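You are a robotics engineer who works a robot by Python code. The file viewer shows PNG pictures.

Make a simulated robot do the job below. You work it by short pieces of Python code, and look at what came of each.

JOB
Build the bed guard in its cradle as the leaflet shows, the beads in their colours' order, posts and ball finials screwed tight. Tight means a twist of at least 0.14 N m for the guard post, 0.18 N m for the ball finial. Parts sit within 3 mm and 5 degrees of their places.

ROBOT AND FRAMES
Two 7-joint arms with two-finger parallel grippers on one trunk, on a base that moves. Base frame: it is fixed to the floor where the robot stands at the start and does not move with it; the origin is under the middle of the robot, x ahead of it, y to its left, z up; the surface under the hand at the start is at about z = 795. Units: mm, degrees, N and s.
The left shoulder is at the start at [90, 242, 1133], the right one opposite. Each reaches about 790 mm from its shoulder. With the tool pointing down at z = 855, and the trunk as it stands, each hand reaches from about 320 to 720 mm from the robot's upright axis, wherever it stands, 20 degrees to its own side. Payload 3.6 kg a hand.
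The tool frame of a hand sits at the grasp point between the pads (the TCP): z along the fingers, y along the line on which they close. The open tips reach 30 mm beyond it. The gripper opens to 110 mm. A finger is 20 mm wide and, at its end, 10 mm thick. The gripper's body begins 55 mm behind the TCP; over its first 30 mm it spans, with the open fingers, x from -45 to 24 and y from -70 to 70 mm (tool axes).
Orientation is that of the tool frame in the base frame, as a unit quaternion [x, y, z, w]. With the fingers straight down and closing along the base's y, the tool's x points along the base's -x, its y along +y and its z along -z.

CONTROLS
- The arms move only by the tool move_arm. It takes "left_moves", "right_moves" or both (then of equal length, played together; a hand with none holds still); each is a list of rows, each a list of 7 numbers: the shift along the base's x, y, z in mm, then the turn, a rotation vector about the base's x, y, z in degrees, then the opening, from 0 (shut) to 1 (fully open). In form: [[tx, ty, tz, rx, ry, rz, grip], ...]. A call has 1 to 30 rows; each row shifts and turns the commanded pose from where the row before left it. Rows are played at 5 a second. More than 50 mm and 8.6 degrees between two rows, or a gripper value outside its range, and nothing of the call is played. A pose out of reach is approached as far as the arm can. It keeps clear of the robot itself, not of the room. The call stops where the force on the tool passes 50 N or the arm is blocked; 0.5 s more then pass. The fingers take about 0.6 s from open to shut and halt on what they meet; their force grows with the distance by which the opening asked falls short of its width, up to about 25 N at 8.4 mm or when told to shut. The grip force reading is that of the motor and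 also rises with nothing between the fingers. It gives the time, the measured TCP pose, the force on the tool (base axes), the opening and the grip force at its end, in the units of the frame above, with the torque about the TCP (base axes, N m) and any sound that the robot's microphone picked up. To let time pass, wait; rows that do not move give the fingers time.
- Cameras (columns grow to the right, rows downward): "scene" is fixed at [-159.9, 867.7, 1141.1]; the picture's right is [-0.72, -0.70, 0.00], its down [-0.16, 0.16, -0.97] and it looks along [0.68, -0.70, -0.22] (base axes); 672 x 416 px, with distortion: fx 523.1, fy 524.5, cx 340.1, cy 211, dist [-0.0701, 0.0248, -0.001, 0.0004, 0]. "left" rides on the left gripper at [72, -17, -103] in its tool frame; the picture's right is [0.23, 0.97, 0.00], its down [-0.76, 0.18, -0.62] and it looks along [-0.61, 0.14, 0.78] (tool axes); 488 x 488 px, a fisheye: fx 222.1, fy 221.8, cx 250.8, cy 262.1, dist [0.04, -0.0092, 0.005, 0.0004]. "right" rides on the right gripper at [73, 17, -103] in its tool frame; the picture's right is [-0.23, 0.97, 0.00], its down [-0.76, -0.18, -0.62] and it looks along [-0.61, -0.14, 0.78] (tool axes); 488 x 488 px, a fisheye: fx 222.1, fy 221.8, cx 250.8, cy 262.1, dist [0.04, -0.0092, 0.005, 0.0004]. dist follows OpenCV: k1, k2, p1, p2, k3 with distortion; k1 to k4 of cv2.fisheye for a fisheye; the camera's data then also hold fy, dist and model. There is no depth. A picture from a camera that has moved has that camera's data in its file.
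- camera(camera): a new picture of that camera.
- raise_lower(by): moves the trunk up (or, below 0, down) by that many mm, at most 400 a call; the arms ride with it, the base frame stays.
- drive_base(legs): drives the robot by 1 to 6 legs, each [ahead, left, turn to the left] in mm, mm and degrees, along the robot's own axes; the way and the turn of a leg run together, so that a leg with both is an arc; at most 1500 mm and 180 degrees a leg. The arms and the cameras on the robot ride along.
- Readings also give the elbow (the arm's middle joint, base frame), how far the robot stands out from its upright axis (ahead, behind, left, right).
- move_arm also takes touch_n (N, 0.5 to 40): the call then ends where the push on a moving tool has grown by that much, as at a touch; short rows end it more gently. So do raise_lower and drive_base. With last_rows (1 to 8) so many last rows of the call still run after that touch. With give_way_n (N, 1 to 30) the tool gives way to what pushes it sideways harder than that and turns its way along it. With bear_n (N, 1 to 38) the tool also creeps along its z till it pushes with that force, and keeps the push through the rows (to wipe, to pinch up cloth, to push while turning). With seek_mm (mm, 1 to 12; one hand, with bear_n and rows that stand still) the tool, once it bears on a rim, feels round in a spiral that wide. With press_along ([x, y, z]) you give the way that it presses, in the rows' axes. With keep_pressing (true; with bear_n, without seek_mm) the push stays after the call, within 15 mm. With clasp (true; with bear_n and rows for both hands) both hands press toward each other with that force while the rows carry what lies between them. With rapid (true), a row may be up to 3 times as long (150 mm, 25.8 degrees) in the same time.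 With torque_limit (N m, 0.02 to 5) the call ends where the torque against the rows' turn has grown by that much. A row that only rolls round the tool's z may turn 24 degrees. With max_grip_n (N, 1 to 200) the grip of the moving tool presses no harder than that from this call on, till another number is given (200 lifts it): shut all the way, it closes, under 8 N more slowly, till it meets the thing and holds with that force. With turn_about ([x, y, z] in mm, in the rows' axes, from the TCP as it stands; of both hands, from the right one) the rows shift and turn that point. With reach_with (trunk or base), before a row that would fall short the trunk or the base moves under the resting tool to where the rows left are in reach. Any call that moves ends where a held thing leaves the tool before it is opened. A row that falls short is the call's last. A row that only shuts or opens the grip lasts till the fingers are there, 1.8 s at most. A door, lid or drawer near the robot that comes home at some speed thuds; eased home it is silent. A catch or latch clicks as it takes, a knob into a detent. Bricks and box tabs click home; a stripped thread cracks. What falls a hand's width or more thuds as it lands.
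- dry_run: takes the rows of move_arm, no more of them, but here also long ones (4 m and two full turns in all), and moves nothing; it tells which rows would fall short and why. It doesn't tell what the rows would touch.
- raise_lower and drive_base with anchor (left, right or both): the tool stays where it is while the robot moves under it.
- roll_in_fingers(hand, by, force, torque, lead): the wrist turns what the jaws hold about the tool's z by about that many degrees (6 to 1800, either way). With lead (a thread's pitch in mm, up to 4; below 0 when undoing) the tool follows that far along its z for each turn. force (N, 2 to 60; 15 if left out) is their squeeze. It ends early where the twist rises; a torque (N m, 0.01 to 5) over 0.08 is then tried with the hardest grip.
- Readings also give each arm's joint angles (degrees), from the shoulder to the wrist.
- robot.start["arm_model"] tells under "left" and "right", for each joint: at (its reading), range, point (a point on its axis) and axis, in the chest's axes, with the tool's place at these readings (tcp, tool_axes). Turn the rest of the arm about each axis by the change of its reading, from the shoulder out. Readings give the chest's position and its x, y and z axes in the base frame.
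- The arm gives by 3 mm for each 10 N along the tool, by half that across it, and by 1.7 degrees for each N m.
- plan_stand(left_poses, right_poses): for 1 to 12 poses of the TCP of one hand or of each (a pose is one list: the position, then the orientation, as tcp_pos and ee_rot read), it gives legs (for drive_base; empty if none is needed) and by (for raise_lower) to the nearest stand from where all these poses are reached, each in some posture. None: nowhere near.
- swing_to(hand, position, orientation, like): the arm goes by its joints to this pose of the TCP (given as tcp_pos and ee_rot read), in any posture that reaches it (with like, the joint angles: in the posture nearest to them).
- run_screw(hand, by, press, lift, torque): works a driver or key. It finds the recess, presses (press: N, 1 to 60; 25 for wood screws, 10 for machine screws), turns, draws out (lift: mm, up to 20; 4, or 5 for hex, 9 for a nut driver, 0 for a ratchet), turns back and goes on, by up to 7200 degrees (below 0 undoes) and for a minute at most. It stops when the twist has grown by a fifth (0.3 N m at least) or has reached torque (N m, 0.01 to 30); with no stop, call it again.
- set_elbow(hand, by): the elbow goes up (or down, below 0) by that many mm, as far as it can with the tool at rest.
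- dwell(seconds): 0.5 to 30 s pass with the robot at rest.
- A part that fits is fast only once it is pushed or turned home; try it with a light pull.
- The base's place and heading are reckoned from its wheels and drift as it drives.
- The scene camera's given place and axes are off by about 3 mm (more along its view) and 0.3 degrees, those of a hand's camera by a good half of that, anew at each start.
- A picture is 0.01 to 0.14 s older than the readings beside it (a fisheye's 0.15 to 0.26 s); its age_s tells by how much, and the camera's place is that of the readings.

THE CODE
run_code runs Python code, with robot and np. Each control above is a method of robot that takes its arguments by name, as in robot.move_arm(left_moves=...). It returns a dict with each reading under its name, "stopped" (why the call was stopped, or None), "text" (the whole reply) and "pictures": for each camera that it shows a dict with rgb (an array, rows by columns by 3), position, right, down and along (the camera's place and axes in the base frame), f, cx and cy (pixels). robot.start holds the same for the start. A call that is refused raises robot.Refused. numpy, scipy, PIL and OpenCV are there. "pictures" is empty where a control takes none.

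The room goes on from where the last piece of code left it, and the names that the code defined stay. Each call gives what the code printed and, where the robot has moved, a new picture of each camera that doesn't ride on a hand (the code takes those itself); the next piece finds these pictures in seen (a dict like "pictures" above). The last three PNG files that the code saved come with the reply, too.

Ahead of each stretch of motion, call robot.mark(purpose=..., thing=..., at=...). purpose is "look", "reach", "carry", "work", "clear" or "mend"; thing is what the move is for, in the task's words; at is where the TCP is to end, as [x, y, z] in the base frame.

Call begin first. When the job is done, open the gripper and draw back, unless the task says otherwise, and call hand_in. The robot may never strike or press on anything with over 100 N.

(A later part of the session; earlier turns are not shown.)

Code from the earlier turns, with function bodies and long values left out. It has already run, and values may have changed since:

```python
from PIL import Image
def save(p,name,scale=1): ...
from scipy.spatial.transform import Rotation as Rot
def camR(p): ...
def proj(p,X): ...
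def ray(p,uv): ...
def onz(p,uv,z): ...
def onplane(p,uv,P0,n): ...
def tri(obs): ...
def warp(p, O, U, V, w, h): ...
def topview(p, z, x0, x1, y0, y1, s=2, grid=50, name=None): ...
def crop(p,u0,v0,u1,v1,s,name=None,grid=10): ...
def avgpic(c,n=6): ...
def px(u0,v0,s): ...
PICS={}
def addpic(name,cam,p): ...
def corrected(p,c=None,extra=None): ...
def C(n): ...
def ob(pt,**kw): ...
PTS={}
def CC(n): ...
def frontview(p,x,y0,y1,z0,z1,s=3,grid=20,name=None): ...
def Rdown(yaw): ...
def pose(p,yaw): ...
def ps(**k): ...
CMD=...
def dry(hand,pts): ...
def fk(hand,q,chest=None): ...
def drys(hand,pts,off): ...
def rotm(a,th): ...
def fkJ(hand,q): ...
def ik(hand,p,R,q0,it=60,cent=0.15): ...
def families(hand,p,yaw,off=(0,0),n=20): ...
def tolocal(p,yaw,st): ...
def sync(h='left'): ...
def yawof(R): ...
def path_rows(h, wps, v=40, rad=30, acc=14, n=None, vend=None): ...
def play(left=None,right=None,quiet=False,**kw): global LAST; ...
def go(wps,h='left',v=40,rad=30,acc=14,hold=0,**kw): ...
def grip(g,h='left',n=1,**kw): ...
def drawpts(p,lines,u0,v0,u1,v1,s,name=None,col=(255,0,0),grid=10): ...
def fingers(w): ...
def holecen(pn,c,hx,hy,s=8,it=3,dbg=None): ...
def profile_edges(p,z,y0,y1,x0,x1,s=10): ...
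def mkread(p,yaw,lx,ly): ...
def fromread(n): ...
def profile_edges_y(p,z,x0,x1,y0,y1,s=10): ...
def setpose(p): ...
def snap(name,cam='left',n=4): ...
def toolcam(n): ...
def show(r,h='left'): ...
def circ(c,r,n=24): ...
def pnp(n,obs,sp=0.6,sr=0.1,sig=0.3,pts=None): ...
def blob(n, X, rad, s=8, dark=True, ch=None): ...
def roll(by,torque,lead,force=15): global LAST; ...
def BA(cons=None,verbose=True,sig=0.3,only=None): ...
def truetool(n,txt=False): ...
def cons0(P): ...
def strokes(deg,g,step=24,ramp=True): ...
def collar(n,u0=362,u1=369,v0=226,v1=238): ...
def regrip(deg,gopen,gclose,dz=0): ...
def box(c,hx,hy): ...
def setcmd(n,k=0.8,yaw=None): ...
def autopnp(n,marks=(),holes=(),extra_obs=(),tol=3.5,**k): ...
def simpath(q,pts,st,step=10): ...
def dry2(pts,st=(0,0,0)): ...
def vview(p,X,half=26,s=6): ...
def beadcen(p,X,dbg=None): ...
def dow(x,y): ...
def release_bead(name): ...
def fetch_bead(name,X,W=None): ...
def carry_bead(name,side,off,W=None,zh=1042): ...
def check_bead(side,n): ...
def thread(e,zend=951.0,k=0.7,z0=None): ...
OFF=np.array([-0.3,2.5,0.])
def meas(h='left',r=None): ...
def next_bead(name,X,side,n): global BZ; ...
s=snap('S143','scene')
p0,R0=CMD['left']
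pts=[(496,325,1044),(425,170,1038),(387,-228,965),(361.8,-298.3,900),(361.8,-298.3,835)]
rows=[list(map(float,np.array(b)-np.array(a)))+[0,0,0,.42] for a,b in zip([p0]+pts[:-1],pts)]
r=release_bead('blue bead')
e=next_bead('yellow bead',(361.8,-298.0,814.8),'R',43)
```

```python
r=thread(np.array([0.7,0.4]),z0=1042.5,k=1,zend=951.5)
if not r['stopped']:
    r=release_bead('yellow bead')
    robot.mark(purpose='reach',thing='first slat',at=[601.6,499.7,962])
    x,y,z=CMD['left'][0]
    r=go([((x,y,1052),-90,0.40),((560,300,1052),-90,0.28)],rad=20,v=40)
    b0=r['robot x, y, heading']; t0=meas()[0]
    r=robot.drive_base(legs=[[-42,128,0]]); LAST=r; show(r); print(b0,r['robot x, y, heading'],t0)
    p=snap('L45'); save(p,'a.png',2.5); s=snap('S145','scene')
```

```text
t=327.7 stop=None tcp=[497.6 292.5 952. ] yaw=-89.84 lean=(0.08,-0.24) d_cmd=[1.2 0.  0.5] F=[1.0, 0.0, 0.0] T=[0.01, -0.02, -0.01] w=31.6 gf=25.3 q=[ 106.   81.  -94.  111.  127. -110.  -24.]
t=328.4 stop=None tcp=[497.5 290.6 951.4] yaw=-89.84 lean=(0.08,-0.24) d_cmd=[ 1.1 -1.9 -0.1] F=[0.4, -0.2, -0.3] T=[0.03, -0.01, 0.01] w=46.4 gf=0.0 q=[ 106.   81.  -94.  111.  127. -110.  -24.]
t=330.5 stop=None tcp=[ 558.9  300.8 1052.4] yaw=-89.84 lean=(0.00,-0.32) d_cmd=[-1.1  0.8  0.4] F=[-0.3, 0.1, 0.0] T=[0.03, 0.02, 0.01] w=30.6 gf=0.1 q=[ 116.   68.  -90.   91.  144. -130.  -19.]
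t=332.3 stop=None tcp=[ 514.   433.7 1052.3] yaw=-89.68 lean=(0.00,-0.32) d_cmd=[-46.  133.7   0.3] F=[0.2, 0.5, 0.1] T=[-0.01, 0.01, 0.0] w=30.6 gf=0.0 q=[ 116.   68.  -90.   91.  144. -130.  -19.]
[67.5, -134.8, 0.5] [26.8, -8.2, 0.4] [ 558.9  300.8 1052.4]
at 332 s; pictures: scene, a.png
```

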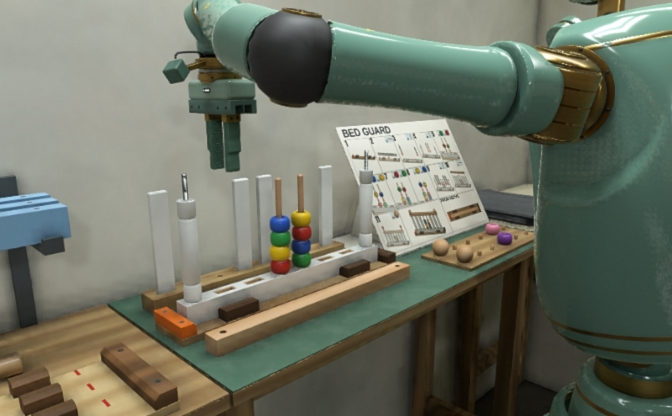

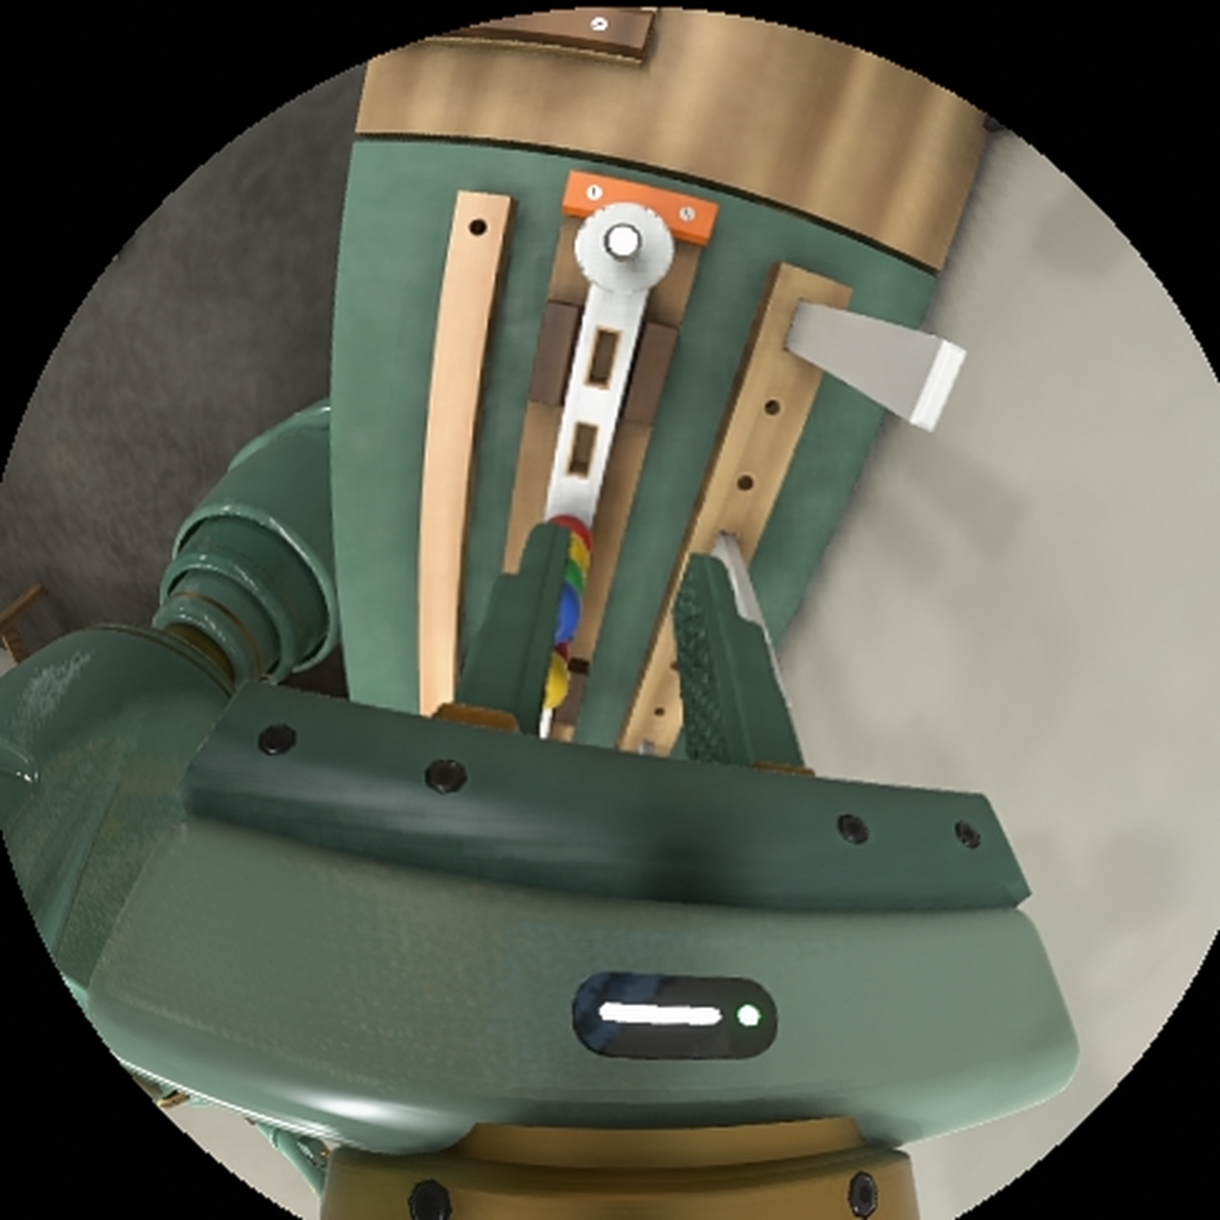

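```python
autopnp('L45',('t_L','oscr1','oscr2'),('g_s1','g_s2'),tol=8,sp=3,sr=.12)
print(truetool('L45',True))
t,R=truetool('L45'); print('stud',np.round(onz(CC('L45'),(248.7,95.7),1027),1),'post top',np.round(onz(CC('L45'),(249.5,99.0),989),1))
OFF=OFF+(t-PICS['L45']['tool'][0])*np.array([.8,.8,0]); print(OFF)
CMD['left']=[t,Rot.from_rotvec(.8*(R*Rdown(-90).inv()).as_rotvec())*Rdown(-90)]
r=go([((601.6,499.7,1045),-90,0.27),((601.6,499.7,962),-90,0.27)],rad=28,v=36,hold=3)
p=snap('L46'); autopnp('L46',('t_L','oscr1','oscr2'),('g_s1','g_s2'),sp=1.2,sr=.12)
drawpts(CC('L46'),[box((601.6,499.7,983),5,15),box((601.6,499.5,819.6),5,15)],190,130,310,310,6,'a.png')
```

```text
['t_L', 'oscr1', 'oscr2', 'g_s1', 'g_s2']
L45 extra [ 0.34  6.24 -0.84  0.03 -0.13  0.12] res [[1.1, 0.8], [-0.1, -2.9], [-1.6, -2.9], [0.2, 0.9], [0.0, 0.2]]
  true tcp [ 515.6  429.6 1056.9] shift [ 1.6 -4.1  4.6] lean [ 0.   -0.35]
tcp [ 515.6  429.6 1056.9] shift [ 1.6 -4.1  4.6] turn [-0.02 -0.03  0.18]
stud [ 495.9  510.  1027. ] post top [496.1 510.  989. ]
[ 0.99720053 -0.80345328  0.        ]
t=334.6 stop=None tcp=[600.09720053 497.59654672 958.8       ] yaw=-90.16 lean=(0.00,0.00) d_cmd=[-1.5 -2.1 -3.2] F=[-1.8, 0.9, 0.4] T=[-0.01, -0.01, 0.0] w=30.6 gf=0.0 q=[  99.   55.  -82.   57.  124. -115.  -50.]
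['t_L', 'oscr1', 'oscr2', 'g_s1', 'g_s2']
L46 extra [ 0.33 -0.47  0.26 -0.   -0.02 -0.05] res [[0.1, -0.1], [0.0, -0.0], [-0.1, -0.0], [0.1, 0.2], [-0.1, -0.0]]
  true tcp [600.4 497.9 958.3] shift [ 0.3  0.3 -0.5] lean [-0.01 -0.02]
at 335 s; pictures: scene, a.png
```

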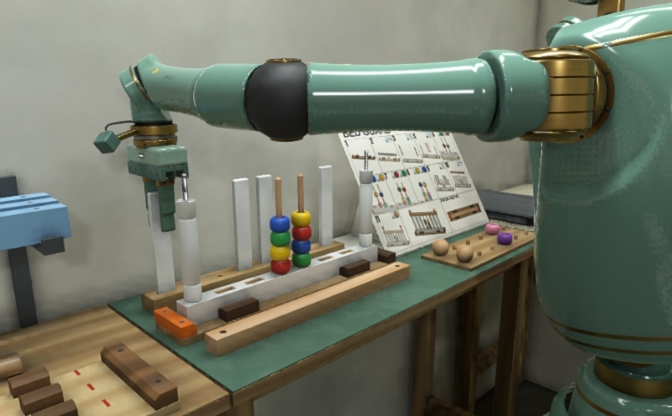

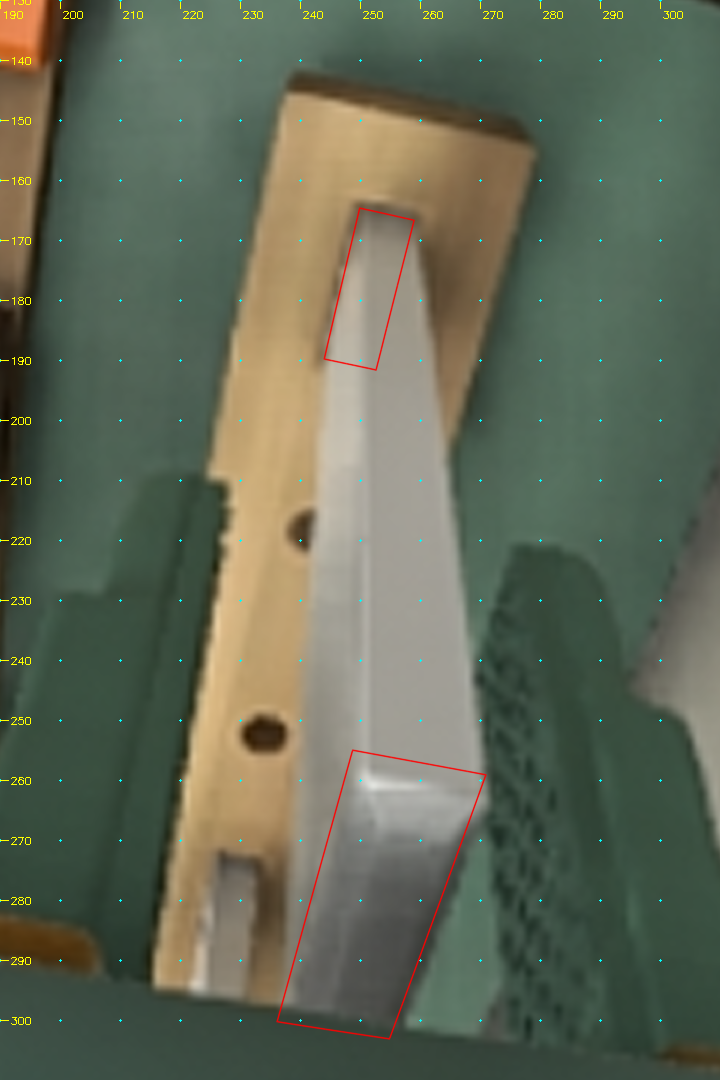

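```python
OFF=np.array([1.1,-0.6,0]); CMD['left']=[truetool('L46')[0],Rdown(-90.1)]
r=go([((601.5,499.2,962),-90,0.2)],v=10); r=grip(0.0,n=2)
def carry_slat(name,hole,n,z0):
    hx,hy,hz=PTS[hole]; x,y,_=CMD['left'][0]
    robot.mark(purpose='carry',thing=name,at=[float(hx),float(hy),z0+14])
    r=go([((x,y,z0+62),-90),((hx+45,hy,z0+62),-90),((hx,hy,z0+62),-90),((hx,hy,z0+49),-90)],rad=[22,30,12],v=34,acc=12,hold=3)
    return check_slat(hole,n,z0)
def check_slat(hole,n,z0):
    hx,hy,hz=PTS[hole]; ln,sn='L%d'%n,'S%d'%(n+100); snap(ln); snap(sn,'scene')
    autopnp(ln,('t_L','t_R'),[h for h in('g_s1','g_s2','g_s3','g_s4') if h!=hole],sp=.9,sr=.1,tol=2.5)
    t,R=truetool(ln); zb=t[2]-(z0-801)+2
    a=drawpts(CC(ln),[box((hx,hy,zb),4.9,14.9),box((hx,hy,hz),7.2,17.3),box((hx,hy,zb+181),4.9,14.9)],222,145,282,300,8)
    u,v=map(int,proj(C(sn),(hx,hy,hz)))
    b=drawpts(C(sn),[box((hx,hy,zb),4.9,14.9),box((hx,hy,hz),7.2,17.3),[(hx+4.9,hy+14.9,zb),(hx+4.9,hy+14.9,zb+100)],[(hx-4.9,hy-14.9,zb),(hx-4.9,hy-14.9,zb+100)]],u-22,v-68,u+22,v+12,15.5)
    Image.fromarray(np.hstack([a,b[:len(a)]])).save('a.png')
carry_slat('first slat','g_s1',47,962)
```

```text
t=335.4 stop=None tcp=[601.4 499.  960.7] yaw=-90.16 lean=(-0.08,-0.08) d_cmd=[-0.1 -0.2 -1.3] F=[-0.2, -0.1, 0.0] T=[-0.01, 0.0, 0.0] w=21.6 gf=0.1 q=[  99.   55.  -82.   56.  124. -116.  -51.]
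t=336.2 stop=None tcp=[601.8 498.9 960.5] yaw=-90.16 lean=(-0.08,-0.08) d_cmd=[ 0.3 -0.3 -1.5] F=[-0.1, 0.8, 0.9] T=[0.03, 0.03, 0.01] w=9.5 gf=25.6 q=[  99.   54.  -82.   56.  124. -116.  -51.]
t=338.7 stop=None tcp=[ 499.3  455.4 1010.9] yaw=-90.16 lean=(-0.08,-0.08) d_cmd=[ 2.9  2.4 -0.1] F=[-0.7, 0.6, -0.2] T=[0.0, -0.01, -0.01] w=9.5 gf=25.6 q=[ 108.   74.  -86.   94.  136. -124.  -26.]
['t_L', 't_R']
L47 extra [-0.27  0.27 -0.4   0.04  0.05 -0.01] res [[0.0, -0.0], [-0.2, 0.1]]
  true tcp [ 498.9  455.3 1011.4] shift [-0.4 -0.1  0.5] lean [-0.11 -0.12]
at 339 s; pictures: scene, a.png
```

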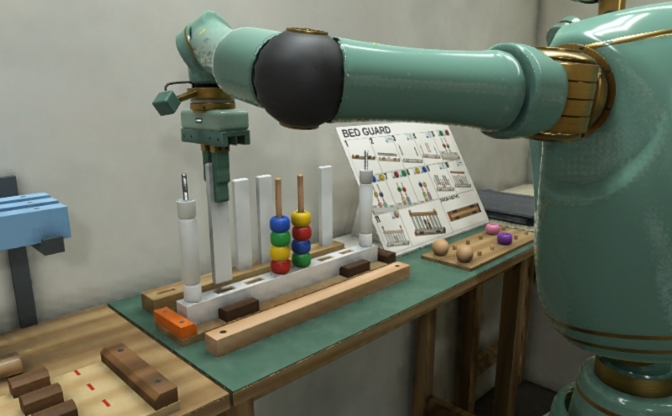

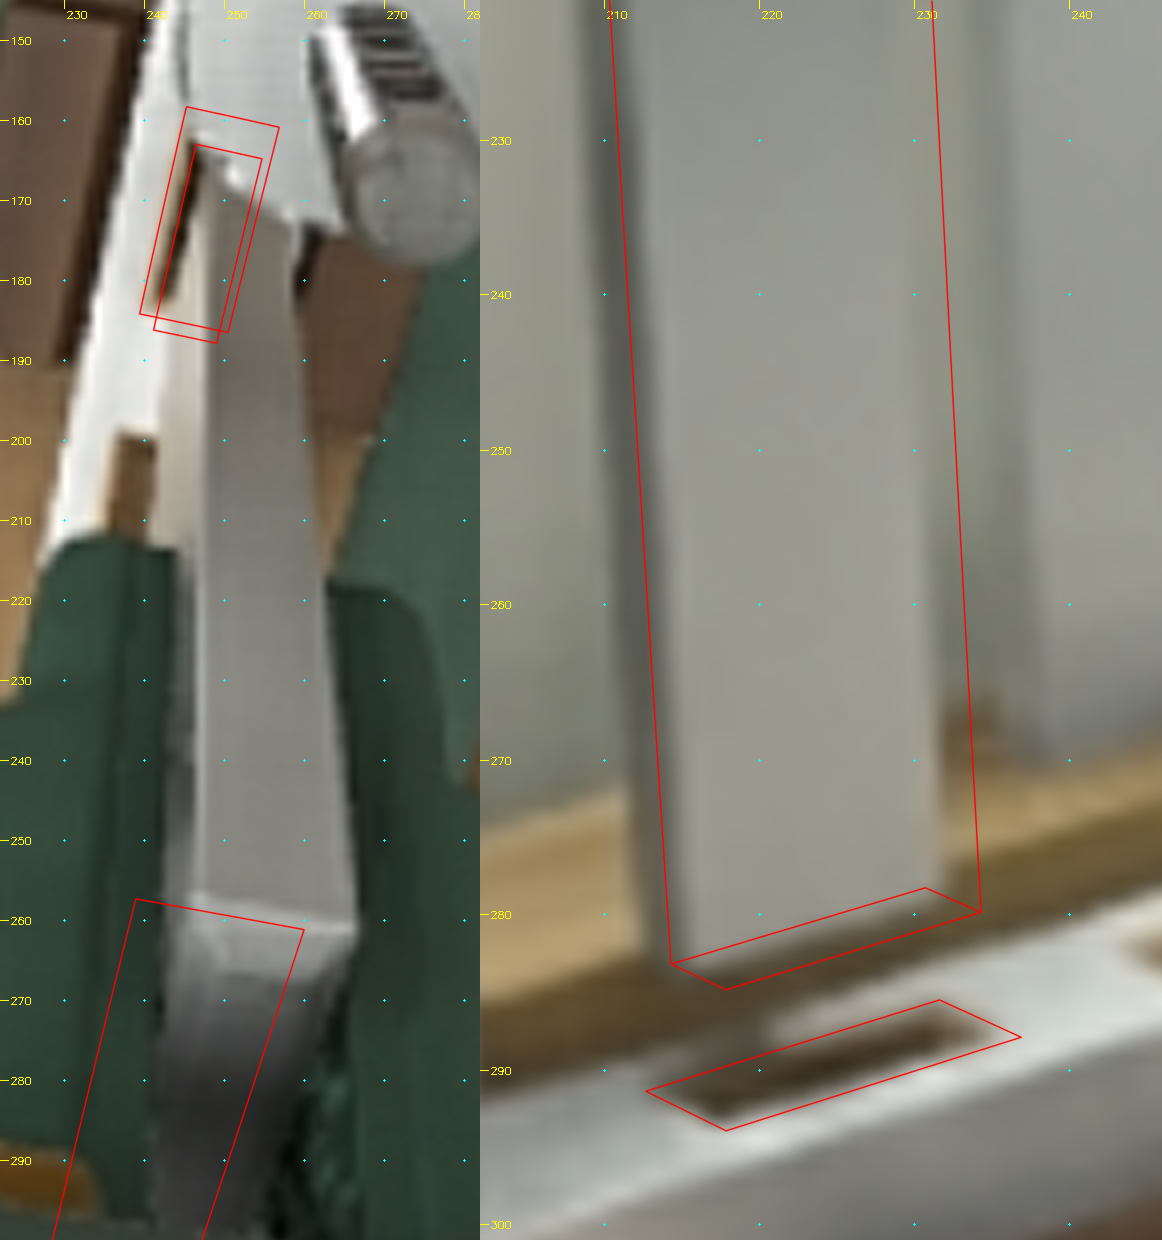

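```python
def nudge(dx,dy,dz,hold=3,rot=(0,0,0),g=0.0):
    c=CMD['left'][0].copy()
    r=play(left=[[dx*.6,dy*.6,dz*.5,*rot,g],[dx*.4,dy*.4,dz*.5,0,0,0,g]]+[[0,0,0,0,0,0,g]]*hold)
    CMD['left'][0]=c+np.array([0,0,dz]); return r
r=nudge(-2.1,-2.0,-6)
check_slat('g_s1',48,962)
```

```text
t=339.8 stop=None tcp=[ 496.8  452.9 1003.9] yaw=-90.16 lean=(-0.08,-0.08) d_cmd=[ 2.5  1.9 -1.1] F=[0.9, -0.5, -0.1] T=[0.04, 0.04, -0.03] w=9.5 gf=24.7 q=[ 107.   74.  -86.   96.  135. -123.  -26.]
['t_L', 't_R']
L48 extra [-0.53 -0.53  0.86 -0.05  0.11 -0.13] res [[0.2, 0.2], [-0.5, -0.4]]
  true tcp [ 496.1  452.7 1002.8] shift [-0.7 -0.2 -1.1] lean [-0.13 -0.04]
at 340 s; pictures: scene, a.png
```

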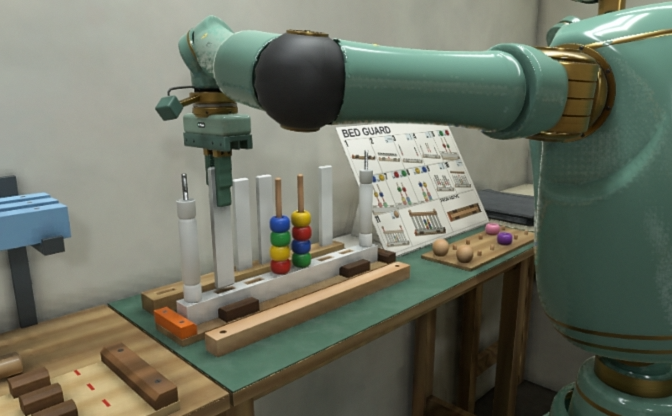

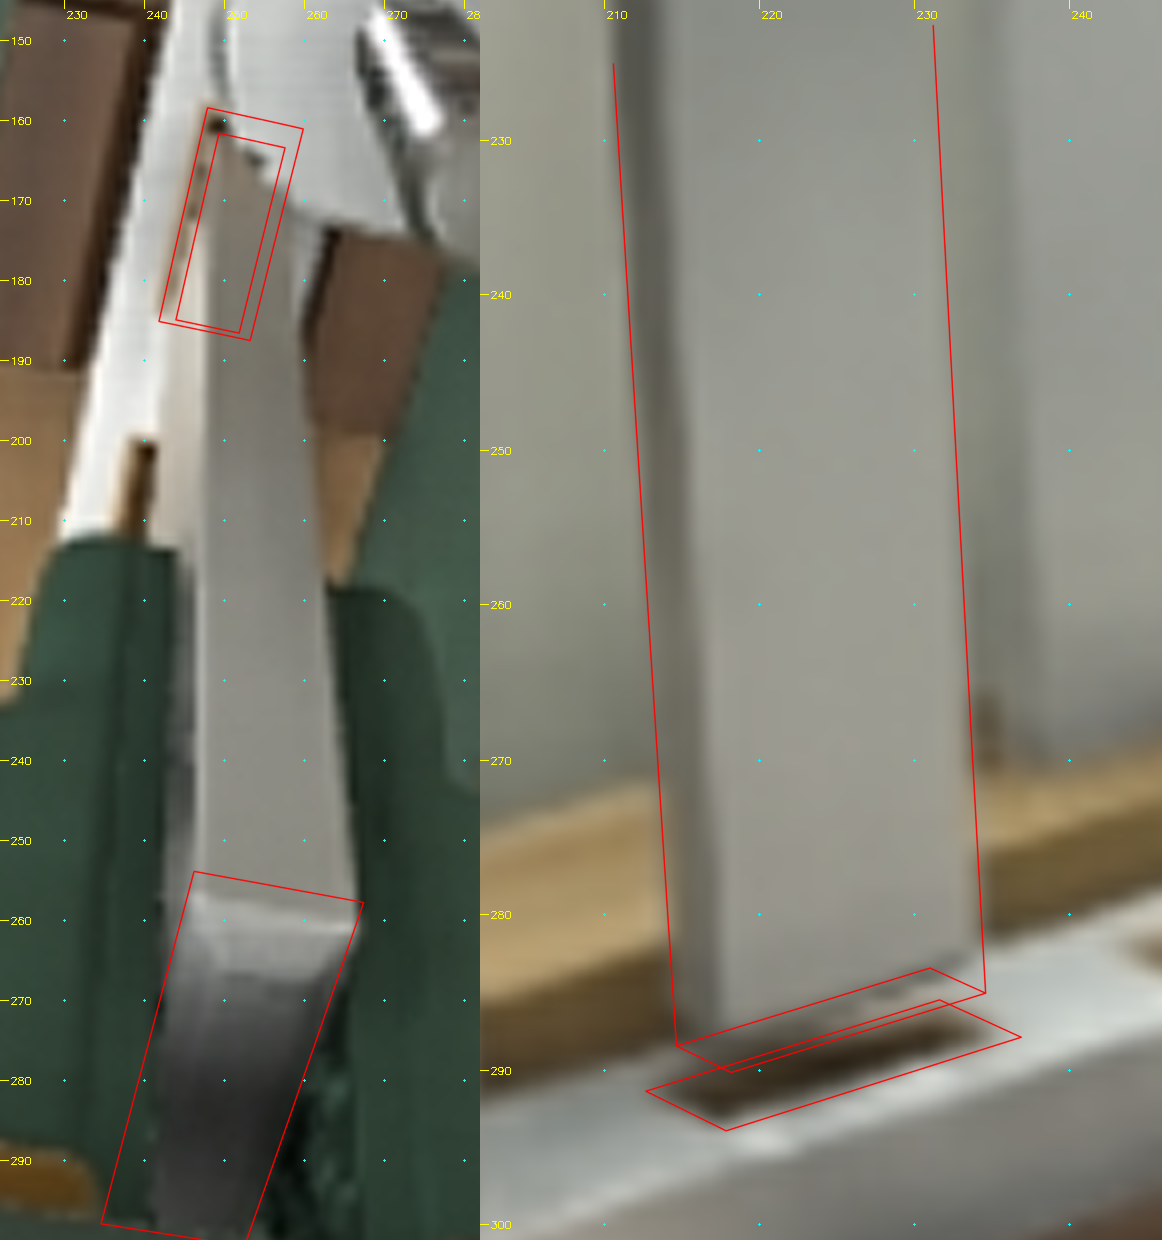

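```python
r=play(left=[[0,0,-2,0,0,0,0]]*6+[[0,0,-3,0,0,0,0]]*5+[[0,0,-1.5,0,0,0,0]]*8,touch_n=18)
p=snap('L49'); Image.fromarray(np.hstack([crop(PICS[n],222,145,282,300,6) for n in('L48','L49')])).save('a.png')
```

```text
t=344.3 stop=stopped in row 19 (left hand): the force on the tool changed by as much as was asked; the commanded pose now l tcp=[495.4 451.  975.2] yaw=-90.16 lean=(0.32,0.32) d_cmd=[-1.  -2.   9.2] F=[0.0, 1.5, 2.3] T=[0.1, -0.02, 0.0] w=9.5 gf=25.4 q=[ 102.   75.  -86.   97.  129. -116.  -30.]
at 344 s; pictures: scene, a.png
```

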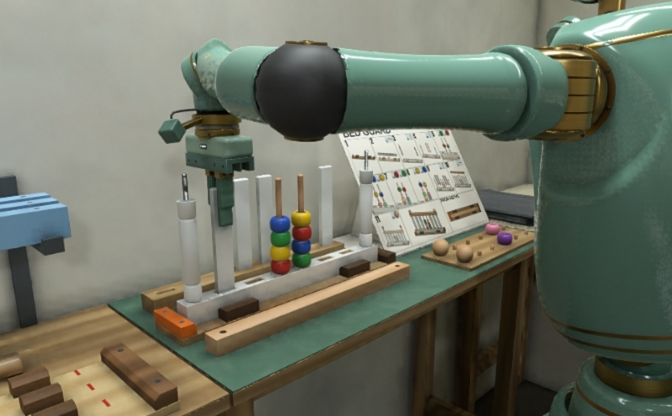

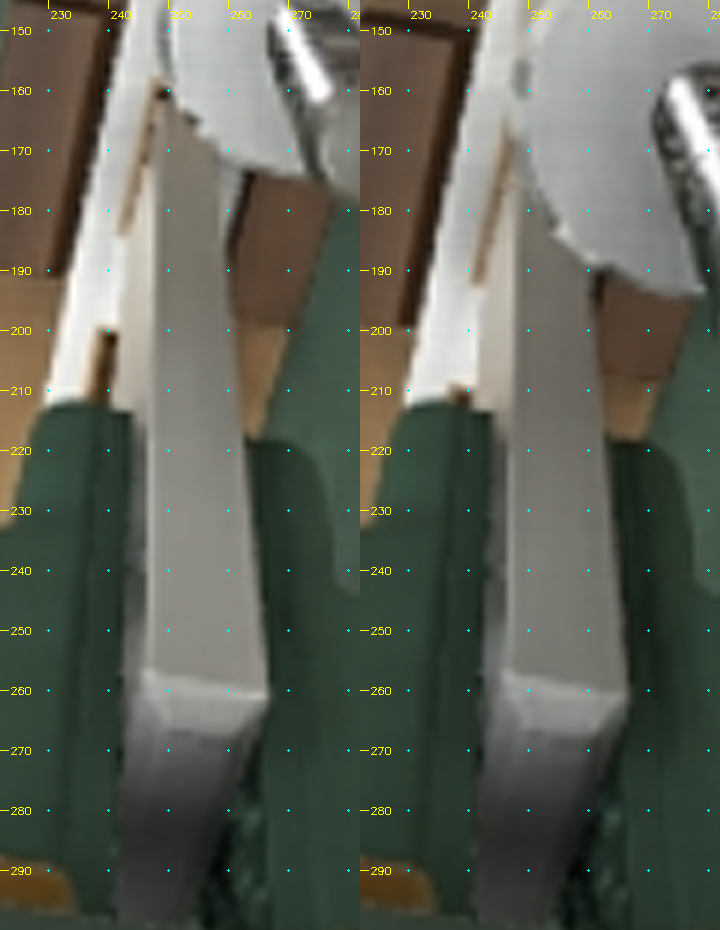

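```python
def fetch_slat(name,X,n,zg=968):
    robot.mark(purpose='clear',thing='slat',at=[float(CMD['left'][0][0]),float(CMD['left'][0][1]),1040])
    a=meas()[0]; r=grip(0.25); b,R=meas()
    CMD['left']=[(a+2*b)/3,Rot.from_rotvec(.4*(R*Rdown(-90).inv()).as_rotvec())*Rdown(-90)]
    x,y,_=CMD['left'][0]
    robot.mark(purpose='reach',thing=name,at=[X[0],X[1],zg])
    r=go([((x,y,1050),-90),((X[0],X[1],1044),-90),((X[0],X[1],zg),-90)],rad=[16,22],v=38,hold=3)
    ln='L%d'%n; snap(ln); autopnp(ln,('t_L','t_R','scr2'),('g_s2','g_s3','g_s4'),sp=1.0,sr=.1,tol=2.5)
    drawpts(CC(ln),[box((X[0],X[1],984),4.9,14.9),box((X[0],X[1],819.6),4.9,14.9)],190,130,310,310,5,'b.png')
    return np.array(X[:2])-truetool(ln)[0][:2]
e=fetch_slat('second slat',(601.3,343.4),50); print(e)
```

```text
t=344.9 stop=None tcp=[495.2 451.8 972.5] yaw=-90.24 lean=(-0.08,-0.08) d_cmd=[-0.2  0.8 -2.7] F=[-0.2, -0.5, -0.4] T=[-0.01, 0.02, -0.02] w=27.4 gf=0.0 q=[ 102.   75.  -86.   97.  130. -116.  -30.]
t=347.8 stop=None tcp=[602.1 344.4 967.6] yaw=-90.24 lean=(-0.08,-0.08) d_cmd=[ 0.8  1.  -0.4] F=[-0.2, 0.7, -0.5] T=[0.0, 0.0, 0.0] w=27.4 gf=0.0 q=[  99.   49.  -83.   78.  127. -117.  -23.]
['t_L', 't_R', 'scr2', 'g_s2', 'g_s3']
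L50 extra [-0.08 -0.06  0.21  0.03 -0.02  0.05] res [[-0.2, 0.2], [0.3, 0.1], [-0.4, 0.0], [0.2, -0.3], [0.1, 0.0]]
  true tcp [602.1 344.3 967.4] shift [-0.  -0.1 -0.2] lean [-0.06 -0.1 ]
[-0.79928707 -0.85819451]
at 348 s; pictures: scene, b.png
```

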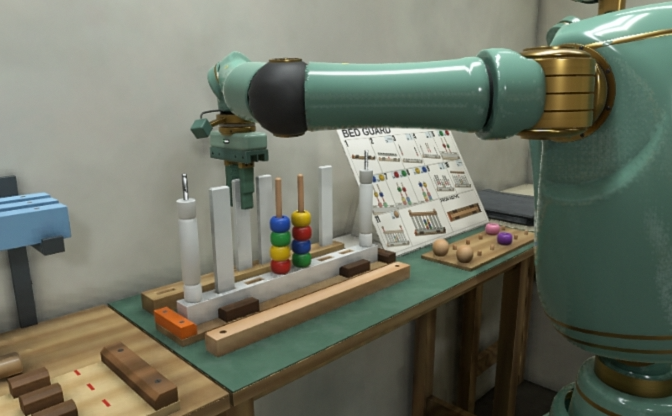

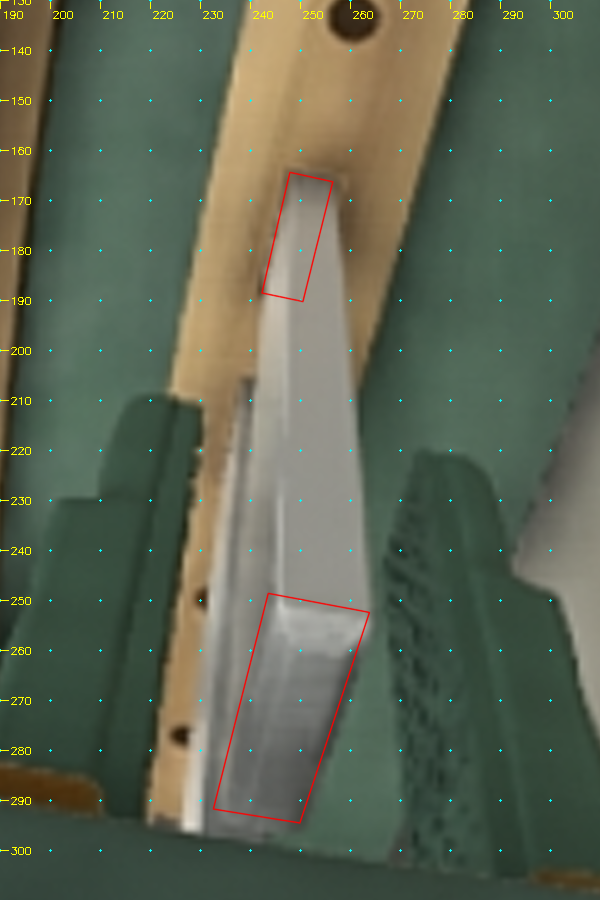

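```python
def carry_slat(name,hole,n,z0):
    hx,hy,hz=PTS[hole]; x,y,_=CMD['left'][0]
    robot.mark(purpose='carry',thing=name,at=[float(hx),float(hy),z0+14])
    r=go([((x,y,z0+60),-90),((hx+50,hy,z0+60),-90),((hx,hy,z0+60),-90),((hx,hy,z0+47),-90)],rad=[22,28,11],v=34,acc=12,hold=3)
    return check_slat(hole,n,z0)
c=CMD['left'][0].copy()
r=play(left=[[e[0]*.8,e[1]*.8,0,0,0,0.1,0.16],[0,0,0,0,0,0,0],[0,0,0,0,0,0,0]]); CMD['left']=[c,Rdown(-90)]
carry_slat('second slat','g_s2',51,967.5)
```

```text
t=348.9 stop=None tcp=[602.2 343.9 967.5] yaw=-89.68 lean=(-0.08,-0.08) d_cmd=[ 1.5  1.2 -0.5] F=[-0.2, 0.2, -0.2] T=[0.01, -0.02, -0.02] w=9.2 gf=25.2 q=[  99.   49.  -83.   78.  127. -117.  -22.]
t=351.4 stop=None tcp=[ 497.7  396.5 1014.5] yaw=-89.68 lean=(-0.08,-0.08) d_cmd=[ 1.4 -1.4  0. ] F=[-0.3, -0.3, -0.4] T=[-0.02, 0.0, -0.02] w=9.2 gf=25.0 q=[ 106.   70.  -84.  102.  138. -125.  -14.]
['t_L', 't_R']
L51 extra [-0.55  0.11 -0.41  0.    0.03  0.03] res [[-0.1, -0.0], [-0.0, 0.1]]
  true tcp [ 497.1  396.5 1014.9] shift [-0.6  0.   0.4] lean [-0.15 -0.09]
at 351 s; pictures: scene, a.png
```

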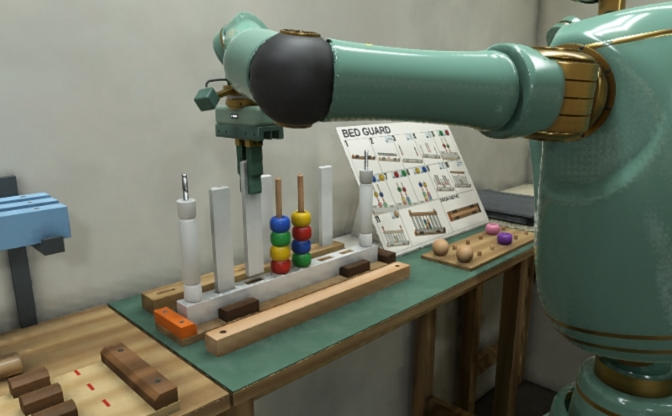

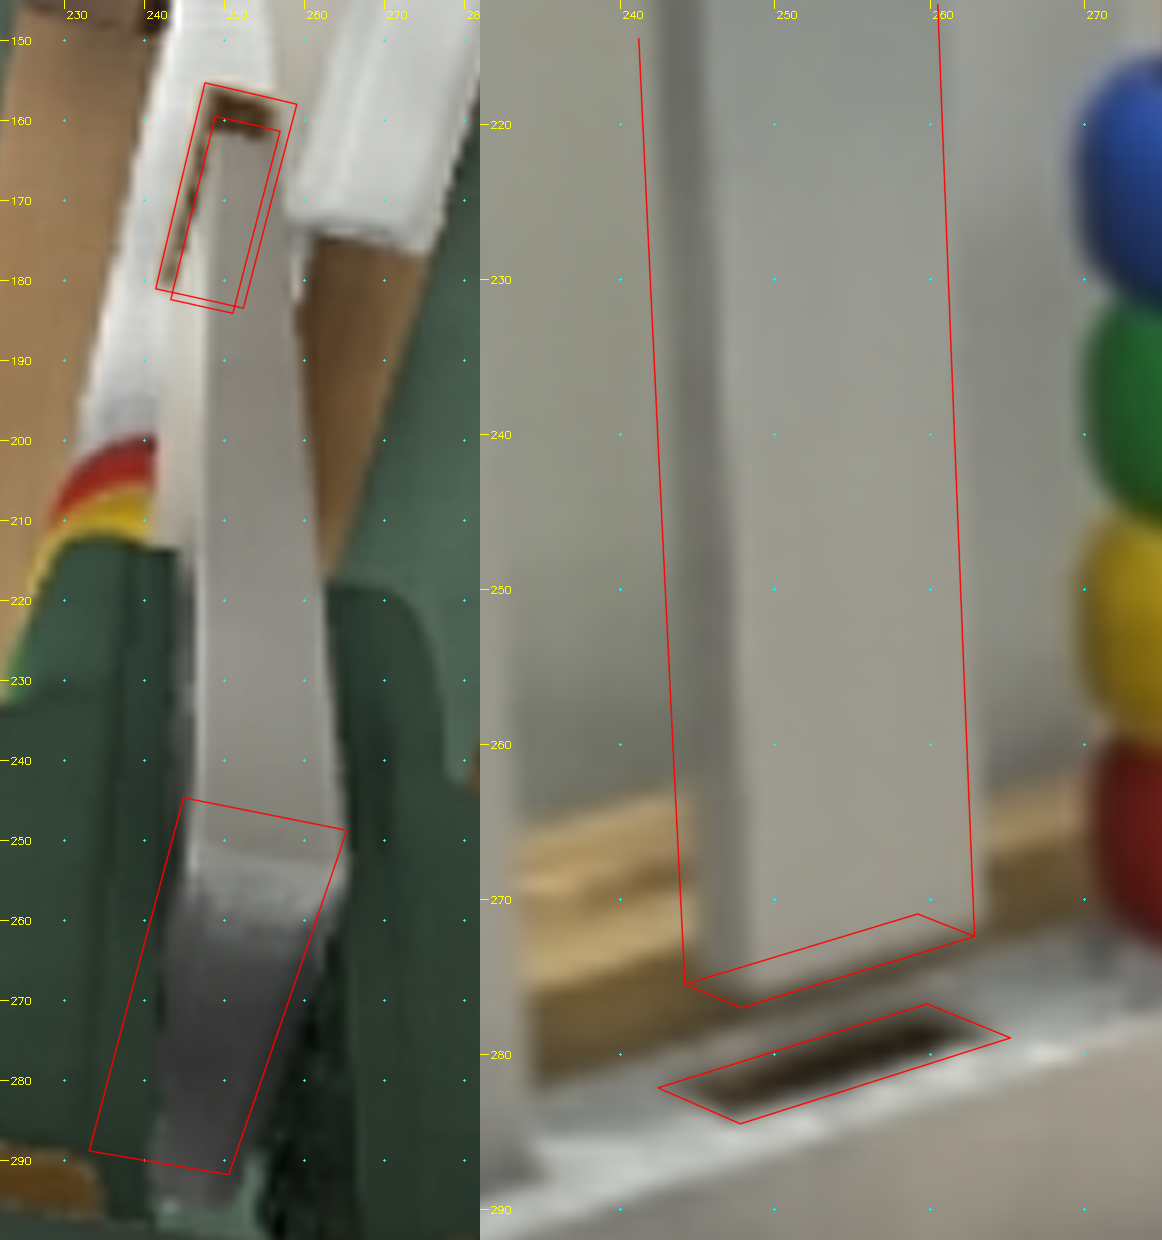

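```python
def insert_slat(dx,dy,n):
    r=play(left=[[dx*.6,dy*.6,-1.5,0,0,0,0],[dx*.4,dy*.4,-1.5,0,0,0,0]]+[[0,0,-2,0,0,0,0]]*6+[[0,0,-3,0,0,0,0]]*5+[[0,0,-1.5,0,0,0,0]]*9,touch_n=18)
    snap('L%d'%(n+1)); Image.fromarray(np.hstack([crop(PICS['L%d'%k],222,145,282,300,5) for k in(n,n+1)])).save('c.png'); return r
r=insert_slat(-0.5,1.7,51)
if abs(meas()[0][2]-981.5)<3:
    e=fetch_slat('third slat',(601.4,291.8),53); print(e)
```

```text
t=356.4 stop=stopped in row 22 (left hand): the force on the tool changed by as much as was asked; the commanded pose now l tcp=[497.1 399.1 981.3] yaw=-89.76 lean=(0.16,-0.16) d_cmd=[ 1.3 -0.5 10.3] F=[0.2, -1.1, 1.8] T=[-0.16, -0.08, 0.02] w=9.2 gf=25.1 q=[ 101.   72.  -83.  103.  132. -118.  -19.]
t=357.2 stop=None tcp=[494.8 399.7 980.2] yaw=-89.76 lean=(0.00,-0.32) d_cmd=[-2.3  0.6 -1.1] F=[0.1, -0.2, 0.3] T=[0.01, 0.0, 0.02] w=27.2 gf=0.0 q=[ 100.   72.  -83.  103.  131. -118.  -19.]
t=360.0 stop=None tcp=[600.3 292.8 966.9] yaw=-89.76 lean=(-0.00,0.16) d_cmd=[-1.1  1.  -1.1] F=[-0.3, 0.6, -0.1] T=[0.0, 0.0, 0.01] w=27.2 gf=0.1 q=[  98.   45.  -81.   81.  127. -119.  -14.]
['t_R', 'scr2', 'g_s3', 'g_s4']
L53 extra [ 0.38 -0.24 -0.8   0.04 -0.02 -0.02] res [[0.2, -0.2], [0.1, 1.9], [0.1, -0.2], [-0.3, -0.1]]
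  true tcp [600.6 293.5 967.4] shift [0.3 0.7 0.5] lean [0.03 0.08]
[ 0.81664703 -1.703509  ]
at 360 s; pictures: scene, c.png, b.png
```

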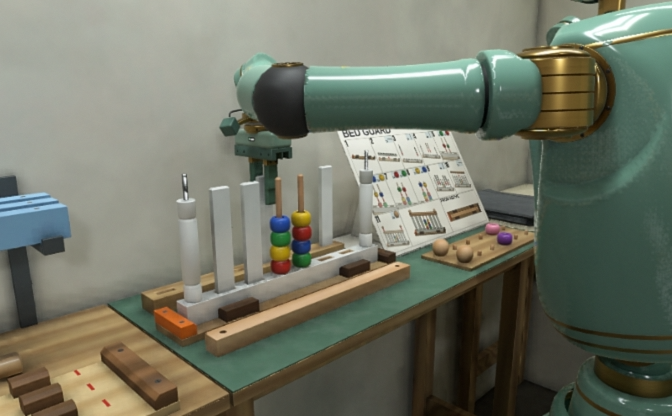

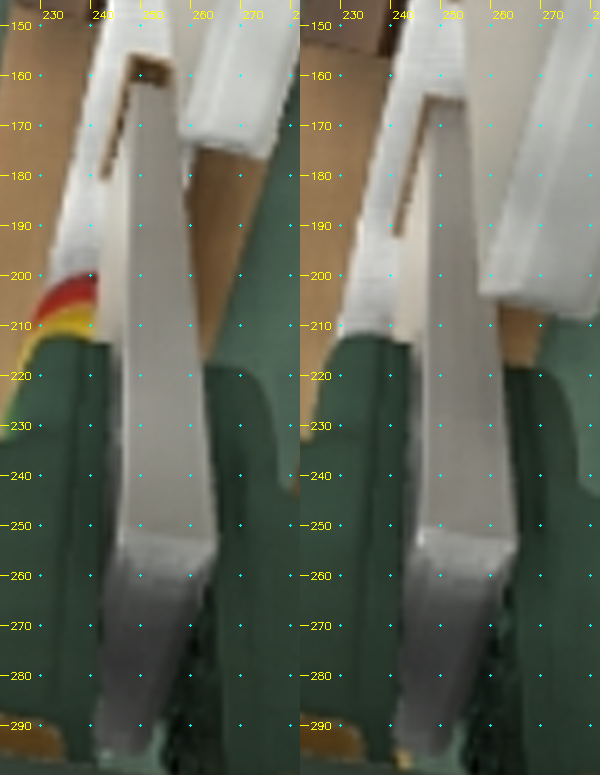

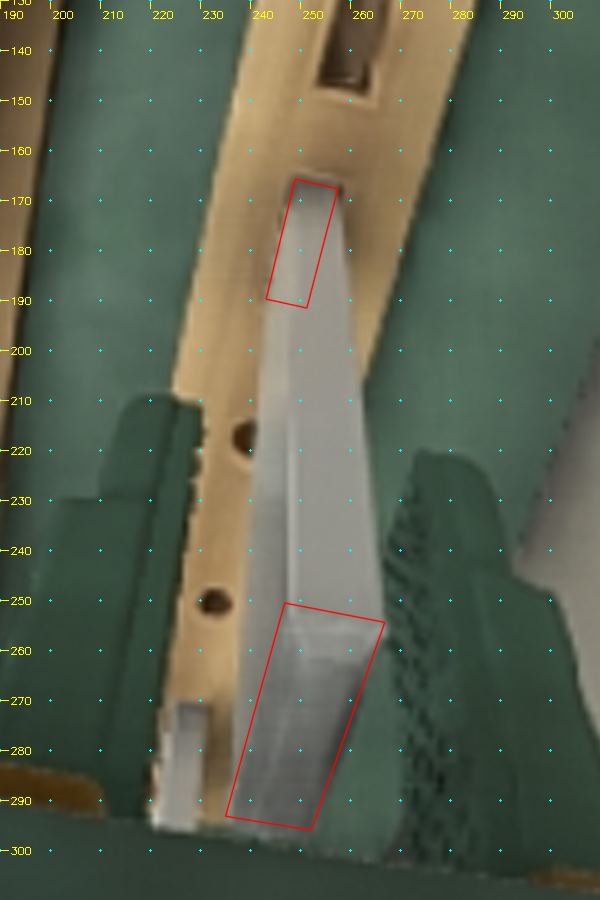

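```python
print(LAST['left_elbow'])
c=CMD['left'][0].copy()
r=play(left=[[e[0]*.8,e[1]*.8,0,0,0,-0.15,0.16],[0,0,0,0,0,0,0],[0,0,0,0,0,0,0]]); CMD['left']=[c,Rdown(-90)]
carry_slat('third slat','g_s3',54,967.3)
```

```text
[348.7, 437.0, 1127.5]
t=360.9 stop=None tcp=[601.  291.9 967.8] yaw=-90.16 lean=(-0.08,0.41) d_cmd=[-1.1  1.5 -0.2] F=[-0.7, 0.7, 0.7] T=[0.12, -0.04, -0.04] w=9.4 gf=24.9 q=[  98.   45.  -81.   81.  127. -119.  -14.]
t=363.4 stop=None tcp=[ 496.5  237.5 1012.1] yaw=-90.16 lean=(-0.08,0.24) d_cmd=[ 0.5 -1.  -2.2] F=[0.1, -0.8, -0.3] T=[-0.03, 0.02, 0.02] w=9.4 gf=25.0 q=[ 108.   52.  -86.  110.  138. -120.    9.]
['t_R']
L54 extra [-0.46  0.03 -0.14  0.    0.03  0.01] res [[-0.1, 0.0]]
  true tcp [ 496.   237.4 1012.2] shift [-0.5 -0.1  0.1] lean [-0.08  0.14]
at 363 s; pictures: scene, a.png
```

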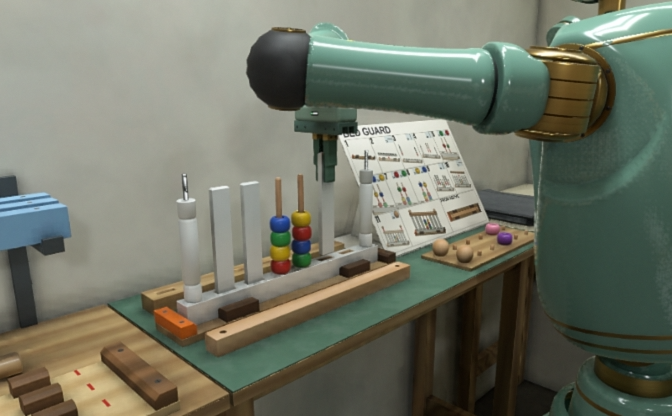

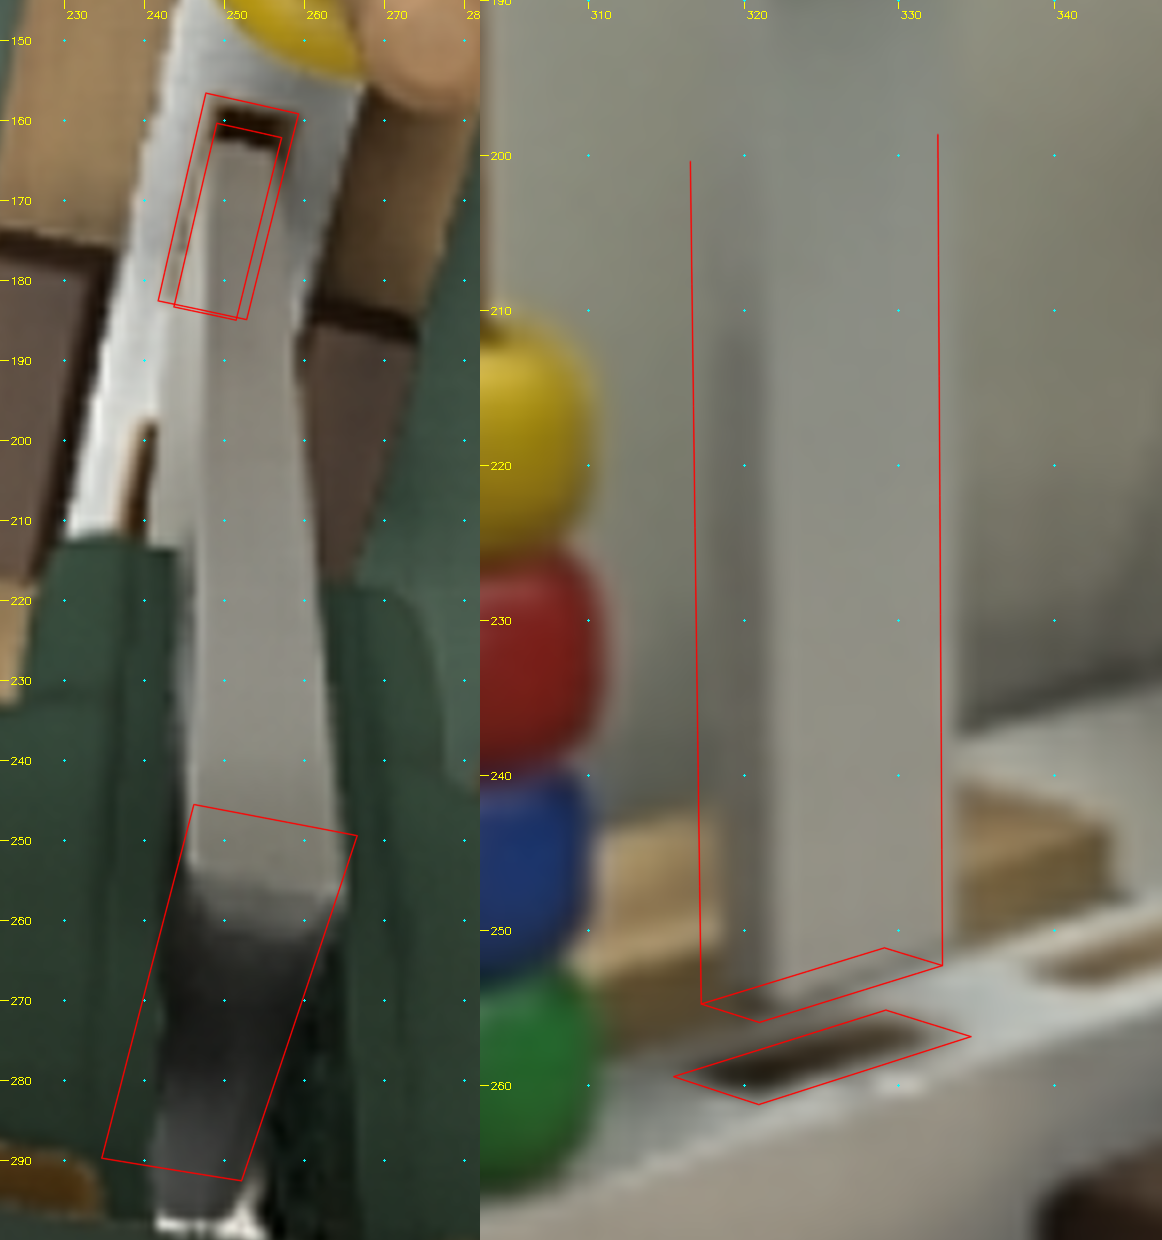

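```python
Xl=tri([(C('S0'),(335.7,126.7)),(CC('L14'),(52.5,116.5))]); print('leaflet corner',Xl)
r=insert_slat(0.3,2.0,54)
if abs(meas()[0][2]-981.3)<3 and Xl[0][1]<80:
    e=fetch_slat('fourth slat',(601.0,136.0),56); print(e)
```

```text
leaflet corner (array([ 637.26453193,   69.45861143, 1059.44440084]), [array([-0.3, -0.1]), array([ 0.3, -1.6])])
t=368.2 stop=stopped in row 21 (left hand): the force on the tool changed by as much as was asked; the commanded pose now l tcp=[496.5 238.2 980.8] yaw=-90.16 lean=(0.24,0.57) d_cmd=[ 0.2 -2.3 10. ] F=[-0.3, 0.9, 2.1] T=[0.07, 0.07, -0.03] w=9.4 gf=24.6 q=[ 103.   53.  -86.  112.  132. -116.    7.]
t=368.7 stop=None tcp=[495.9 237.8 981.1] yaw=-90.24 lean=(-0.16,0.16) d_cmd=[-0.6 -0.4  0.3] F=[0.2, 0.0, -0.2] T=[0.0, 0.01, 0.04] w=27.3 gf=0.1 q=[ 103.   53.  -86.  111.  132. -116.    7.]
t=371.6 stop=None tcp=[602.3 137.8 967.4] yaw=-90.24 lean=(-0.16,0.16) d_cmd=[ 1.3  1.8 -0.6] F=[0.4, -0.6, -0.6] T=[0.0, 0.02, 0.01] w=27.3 gf=0.0 q=[ 101.   26.  -86.   79.  128. -116.    1.]
['t_R', 'scr2', 'g_s4']
L56 extra [-1.2  -1.33 -0.41 -0.07  0.03 -0.01] res [[0.1, -0.2], [0.1, -0.1], [-0.3, 0.1]]
  true tcp [600.8 138.9 966.8] shift [-1.5  1.1 -0.6] lean [-0.15  0.2 ]
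[ 0.24419133 -2.90598546]
at 372 s; pictures: scene, c.png, b.png
```

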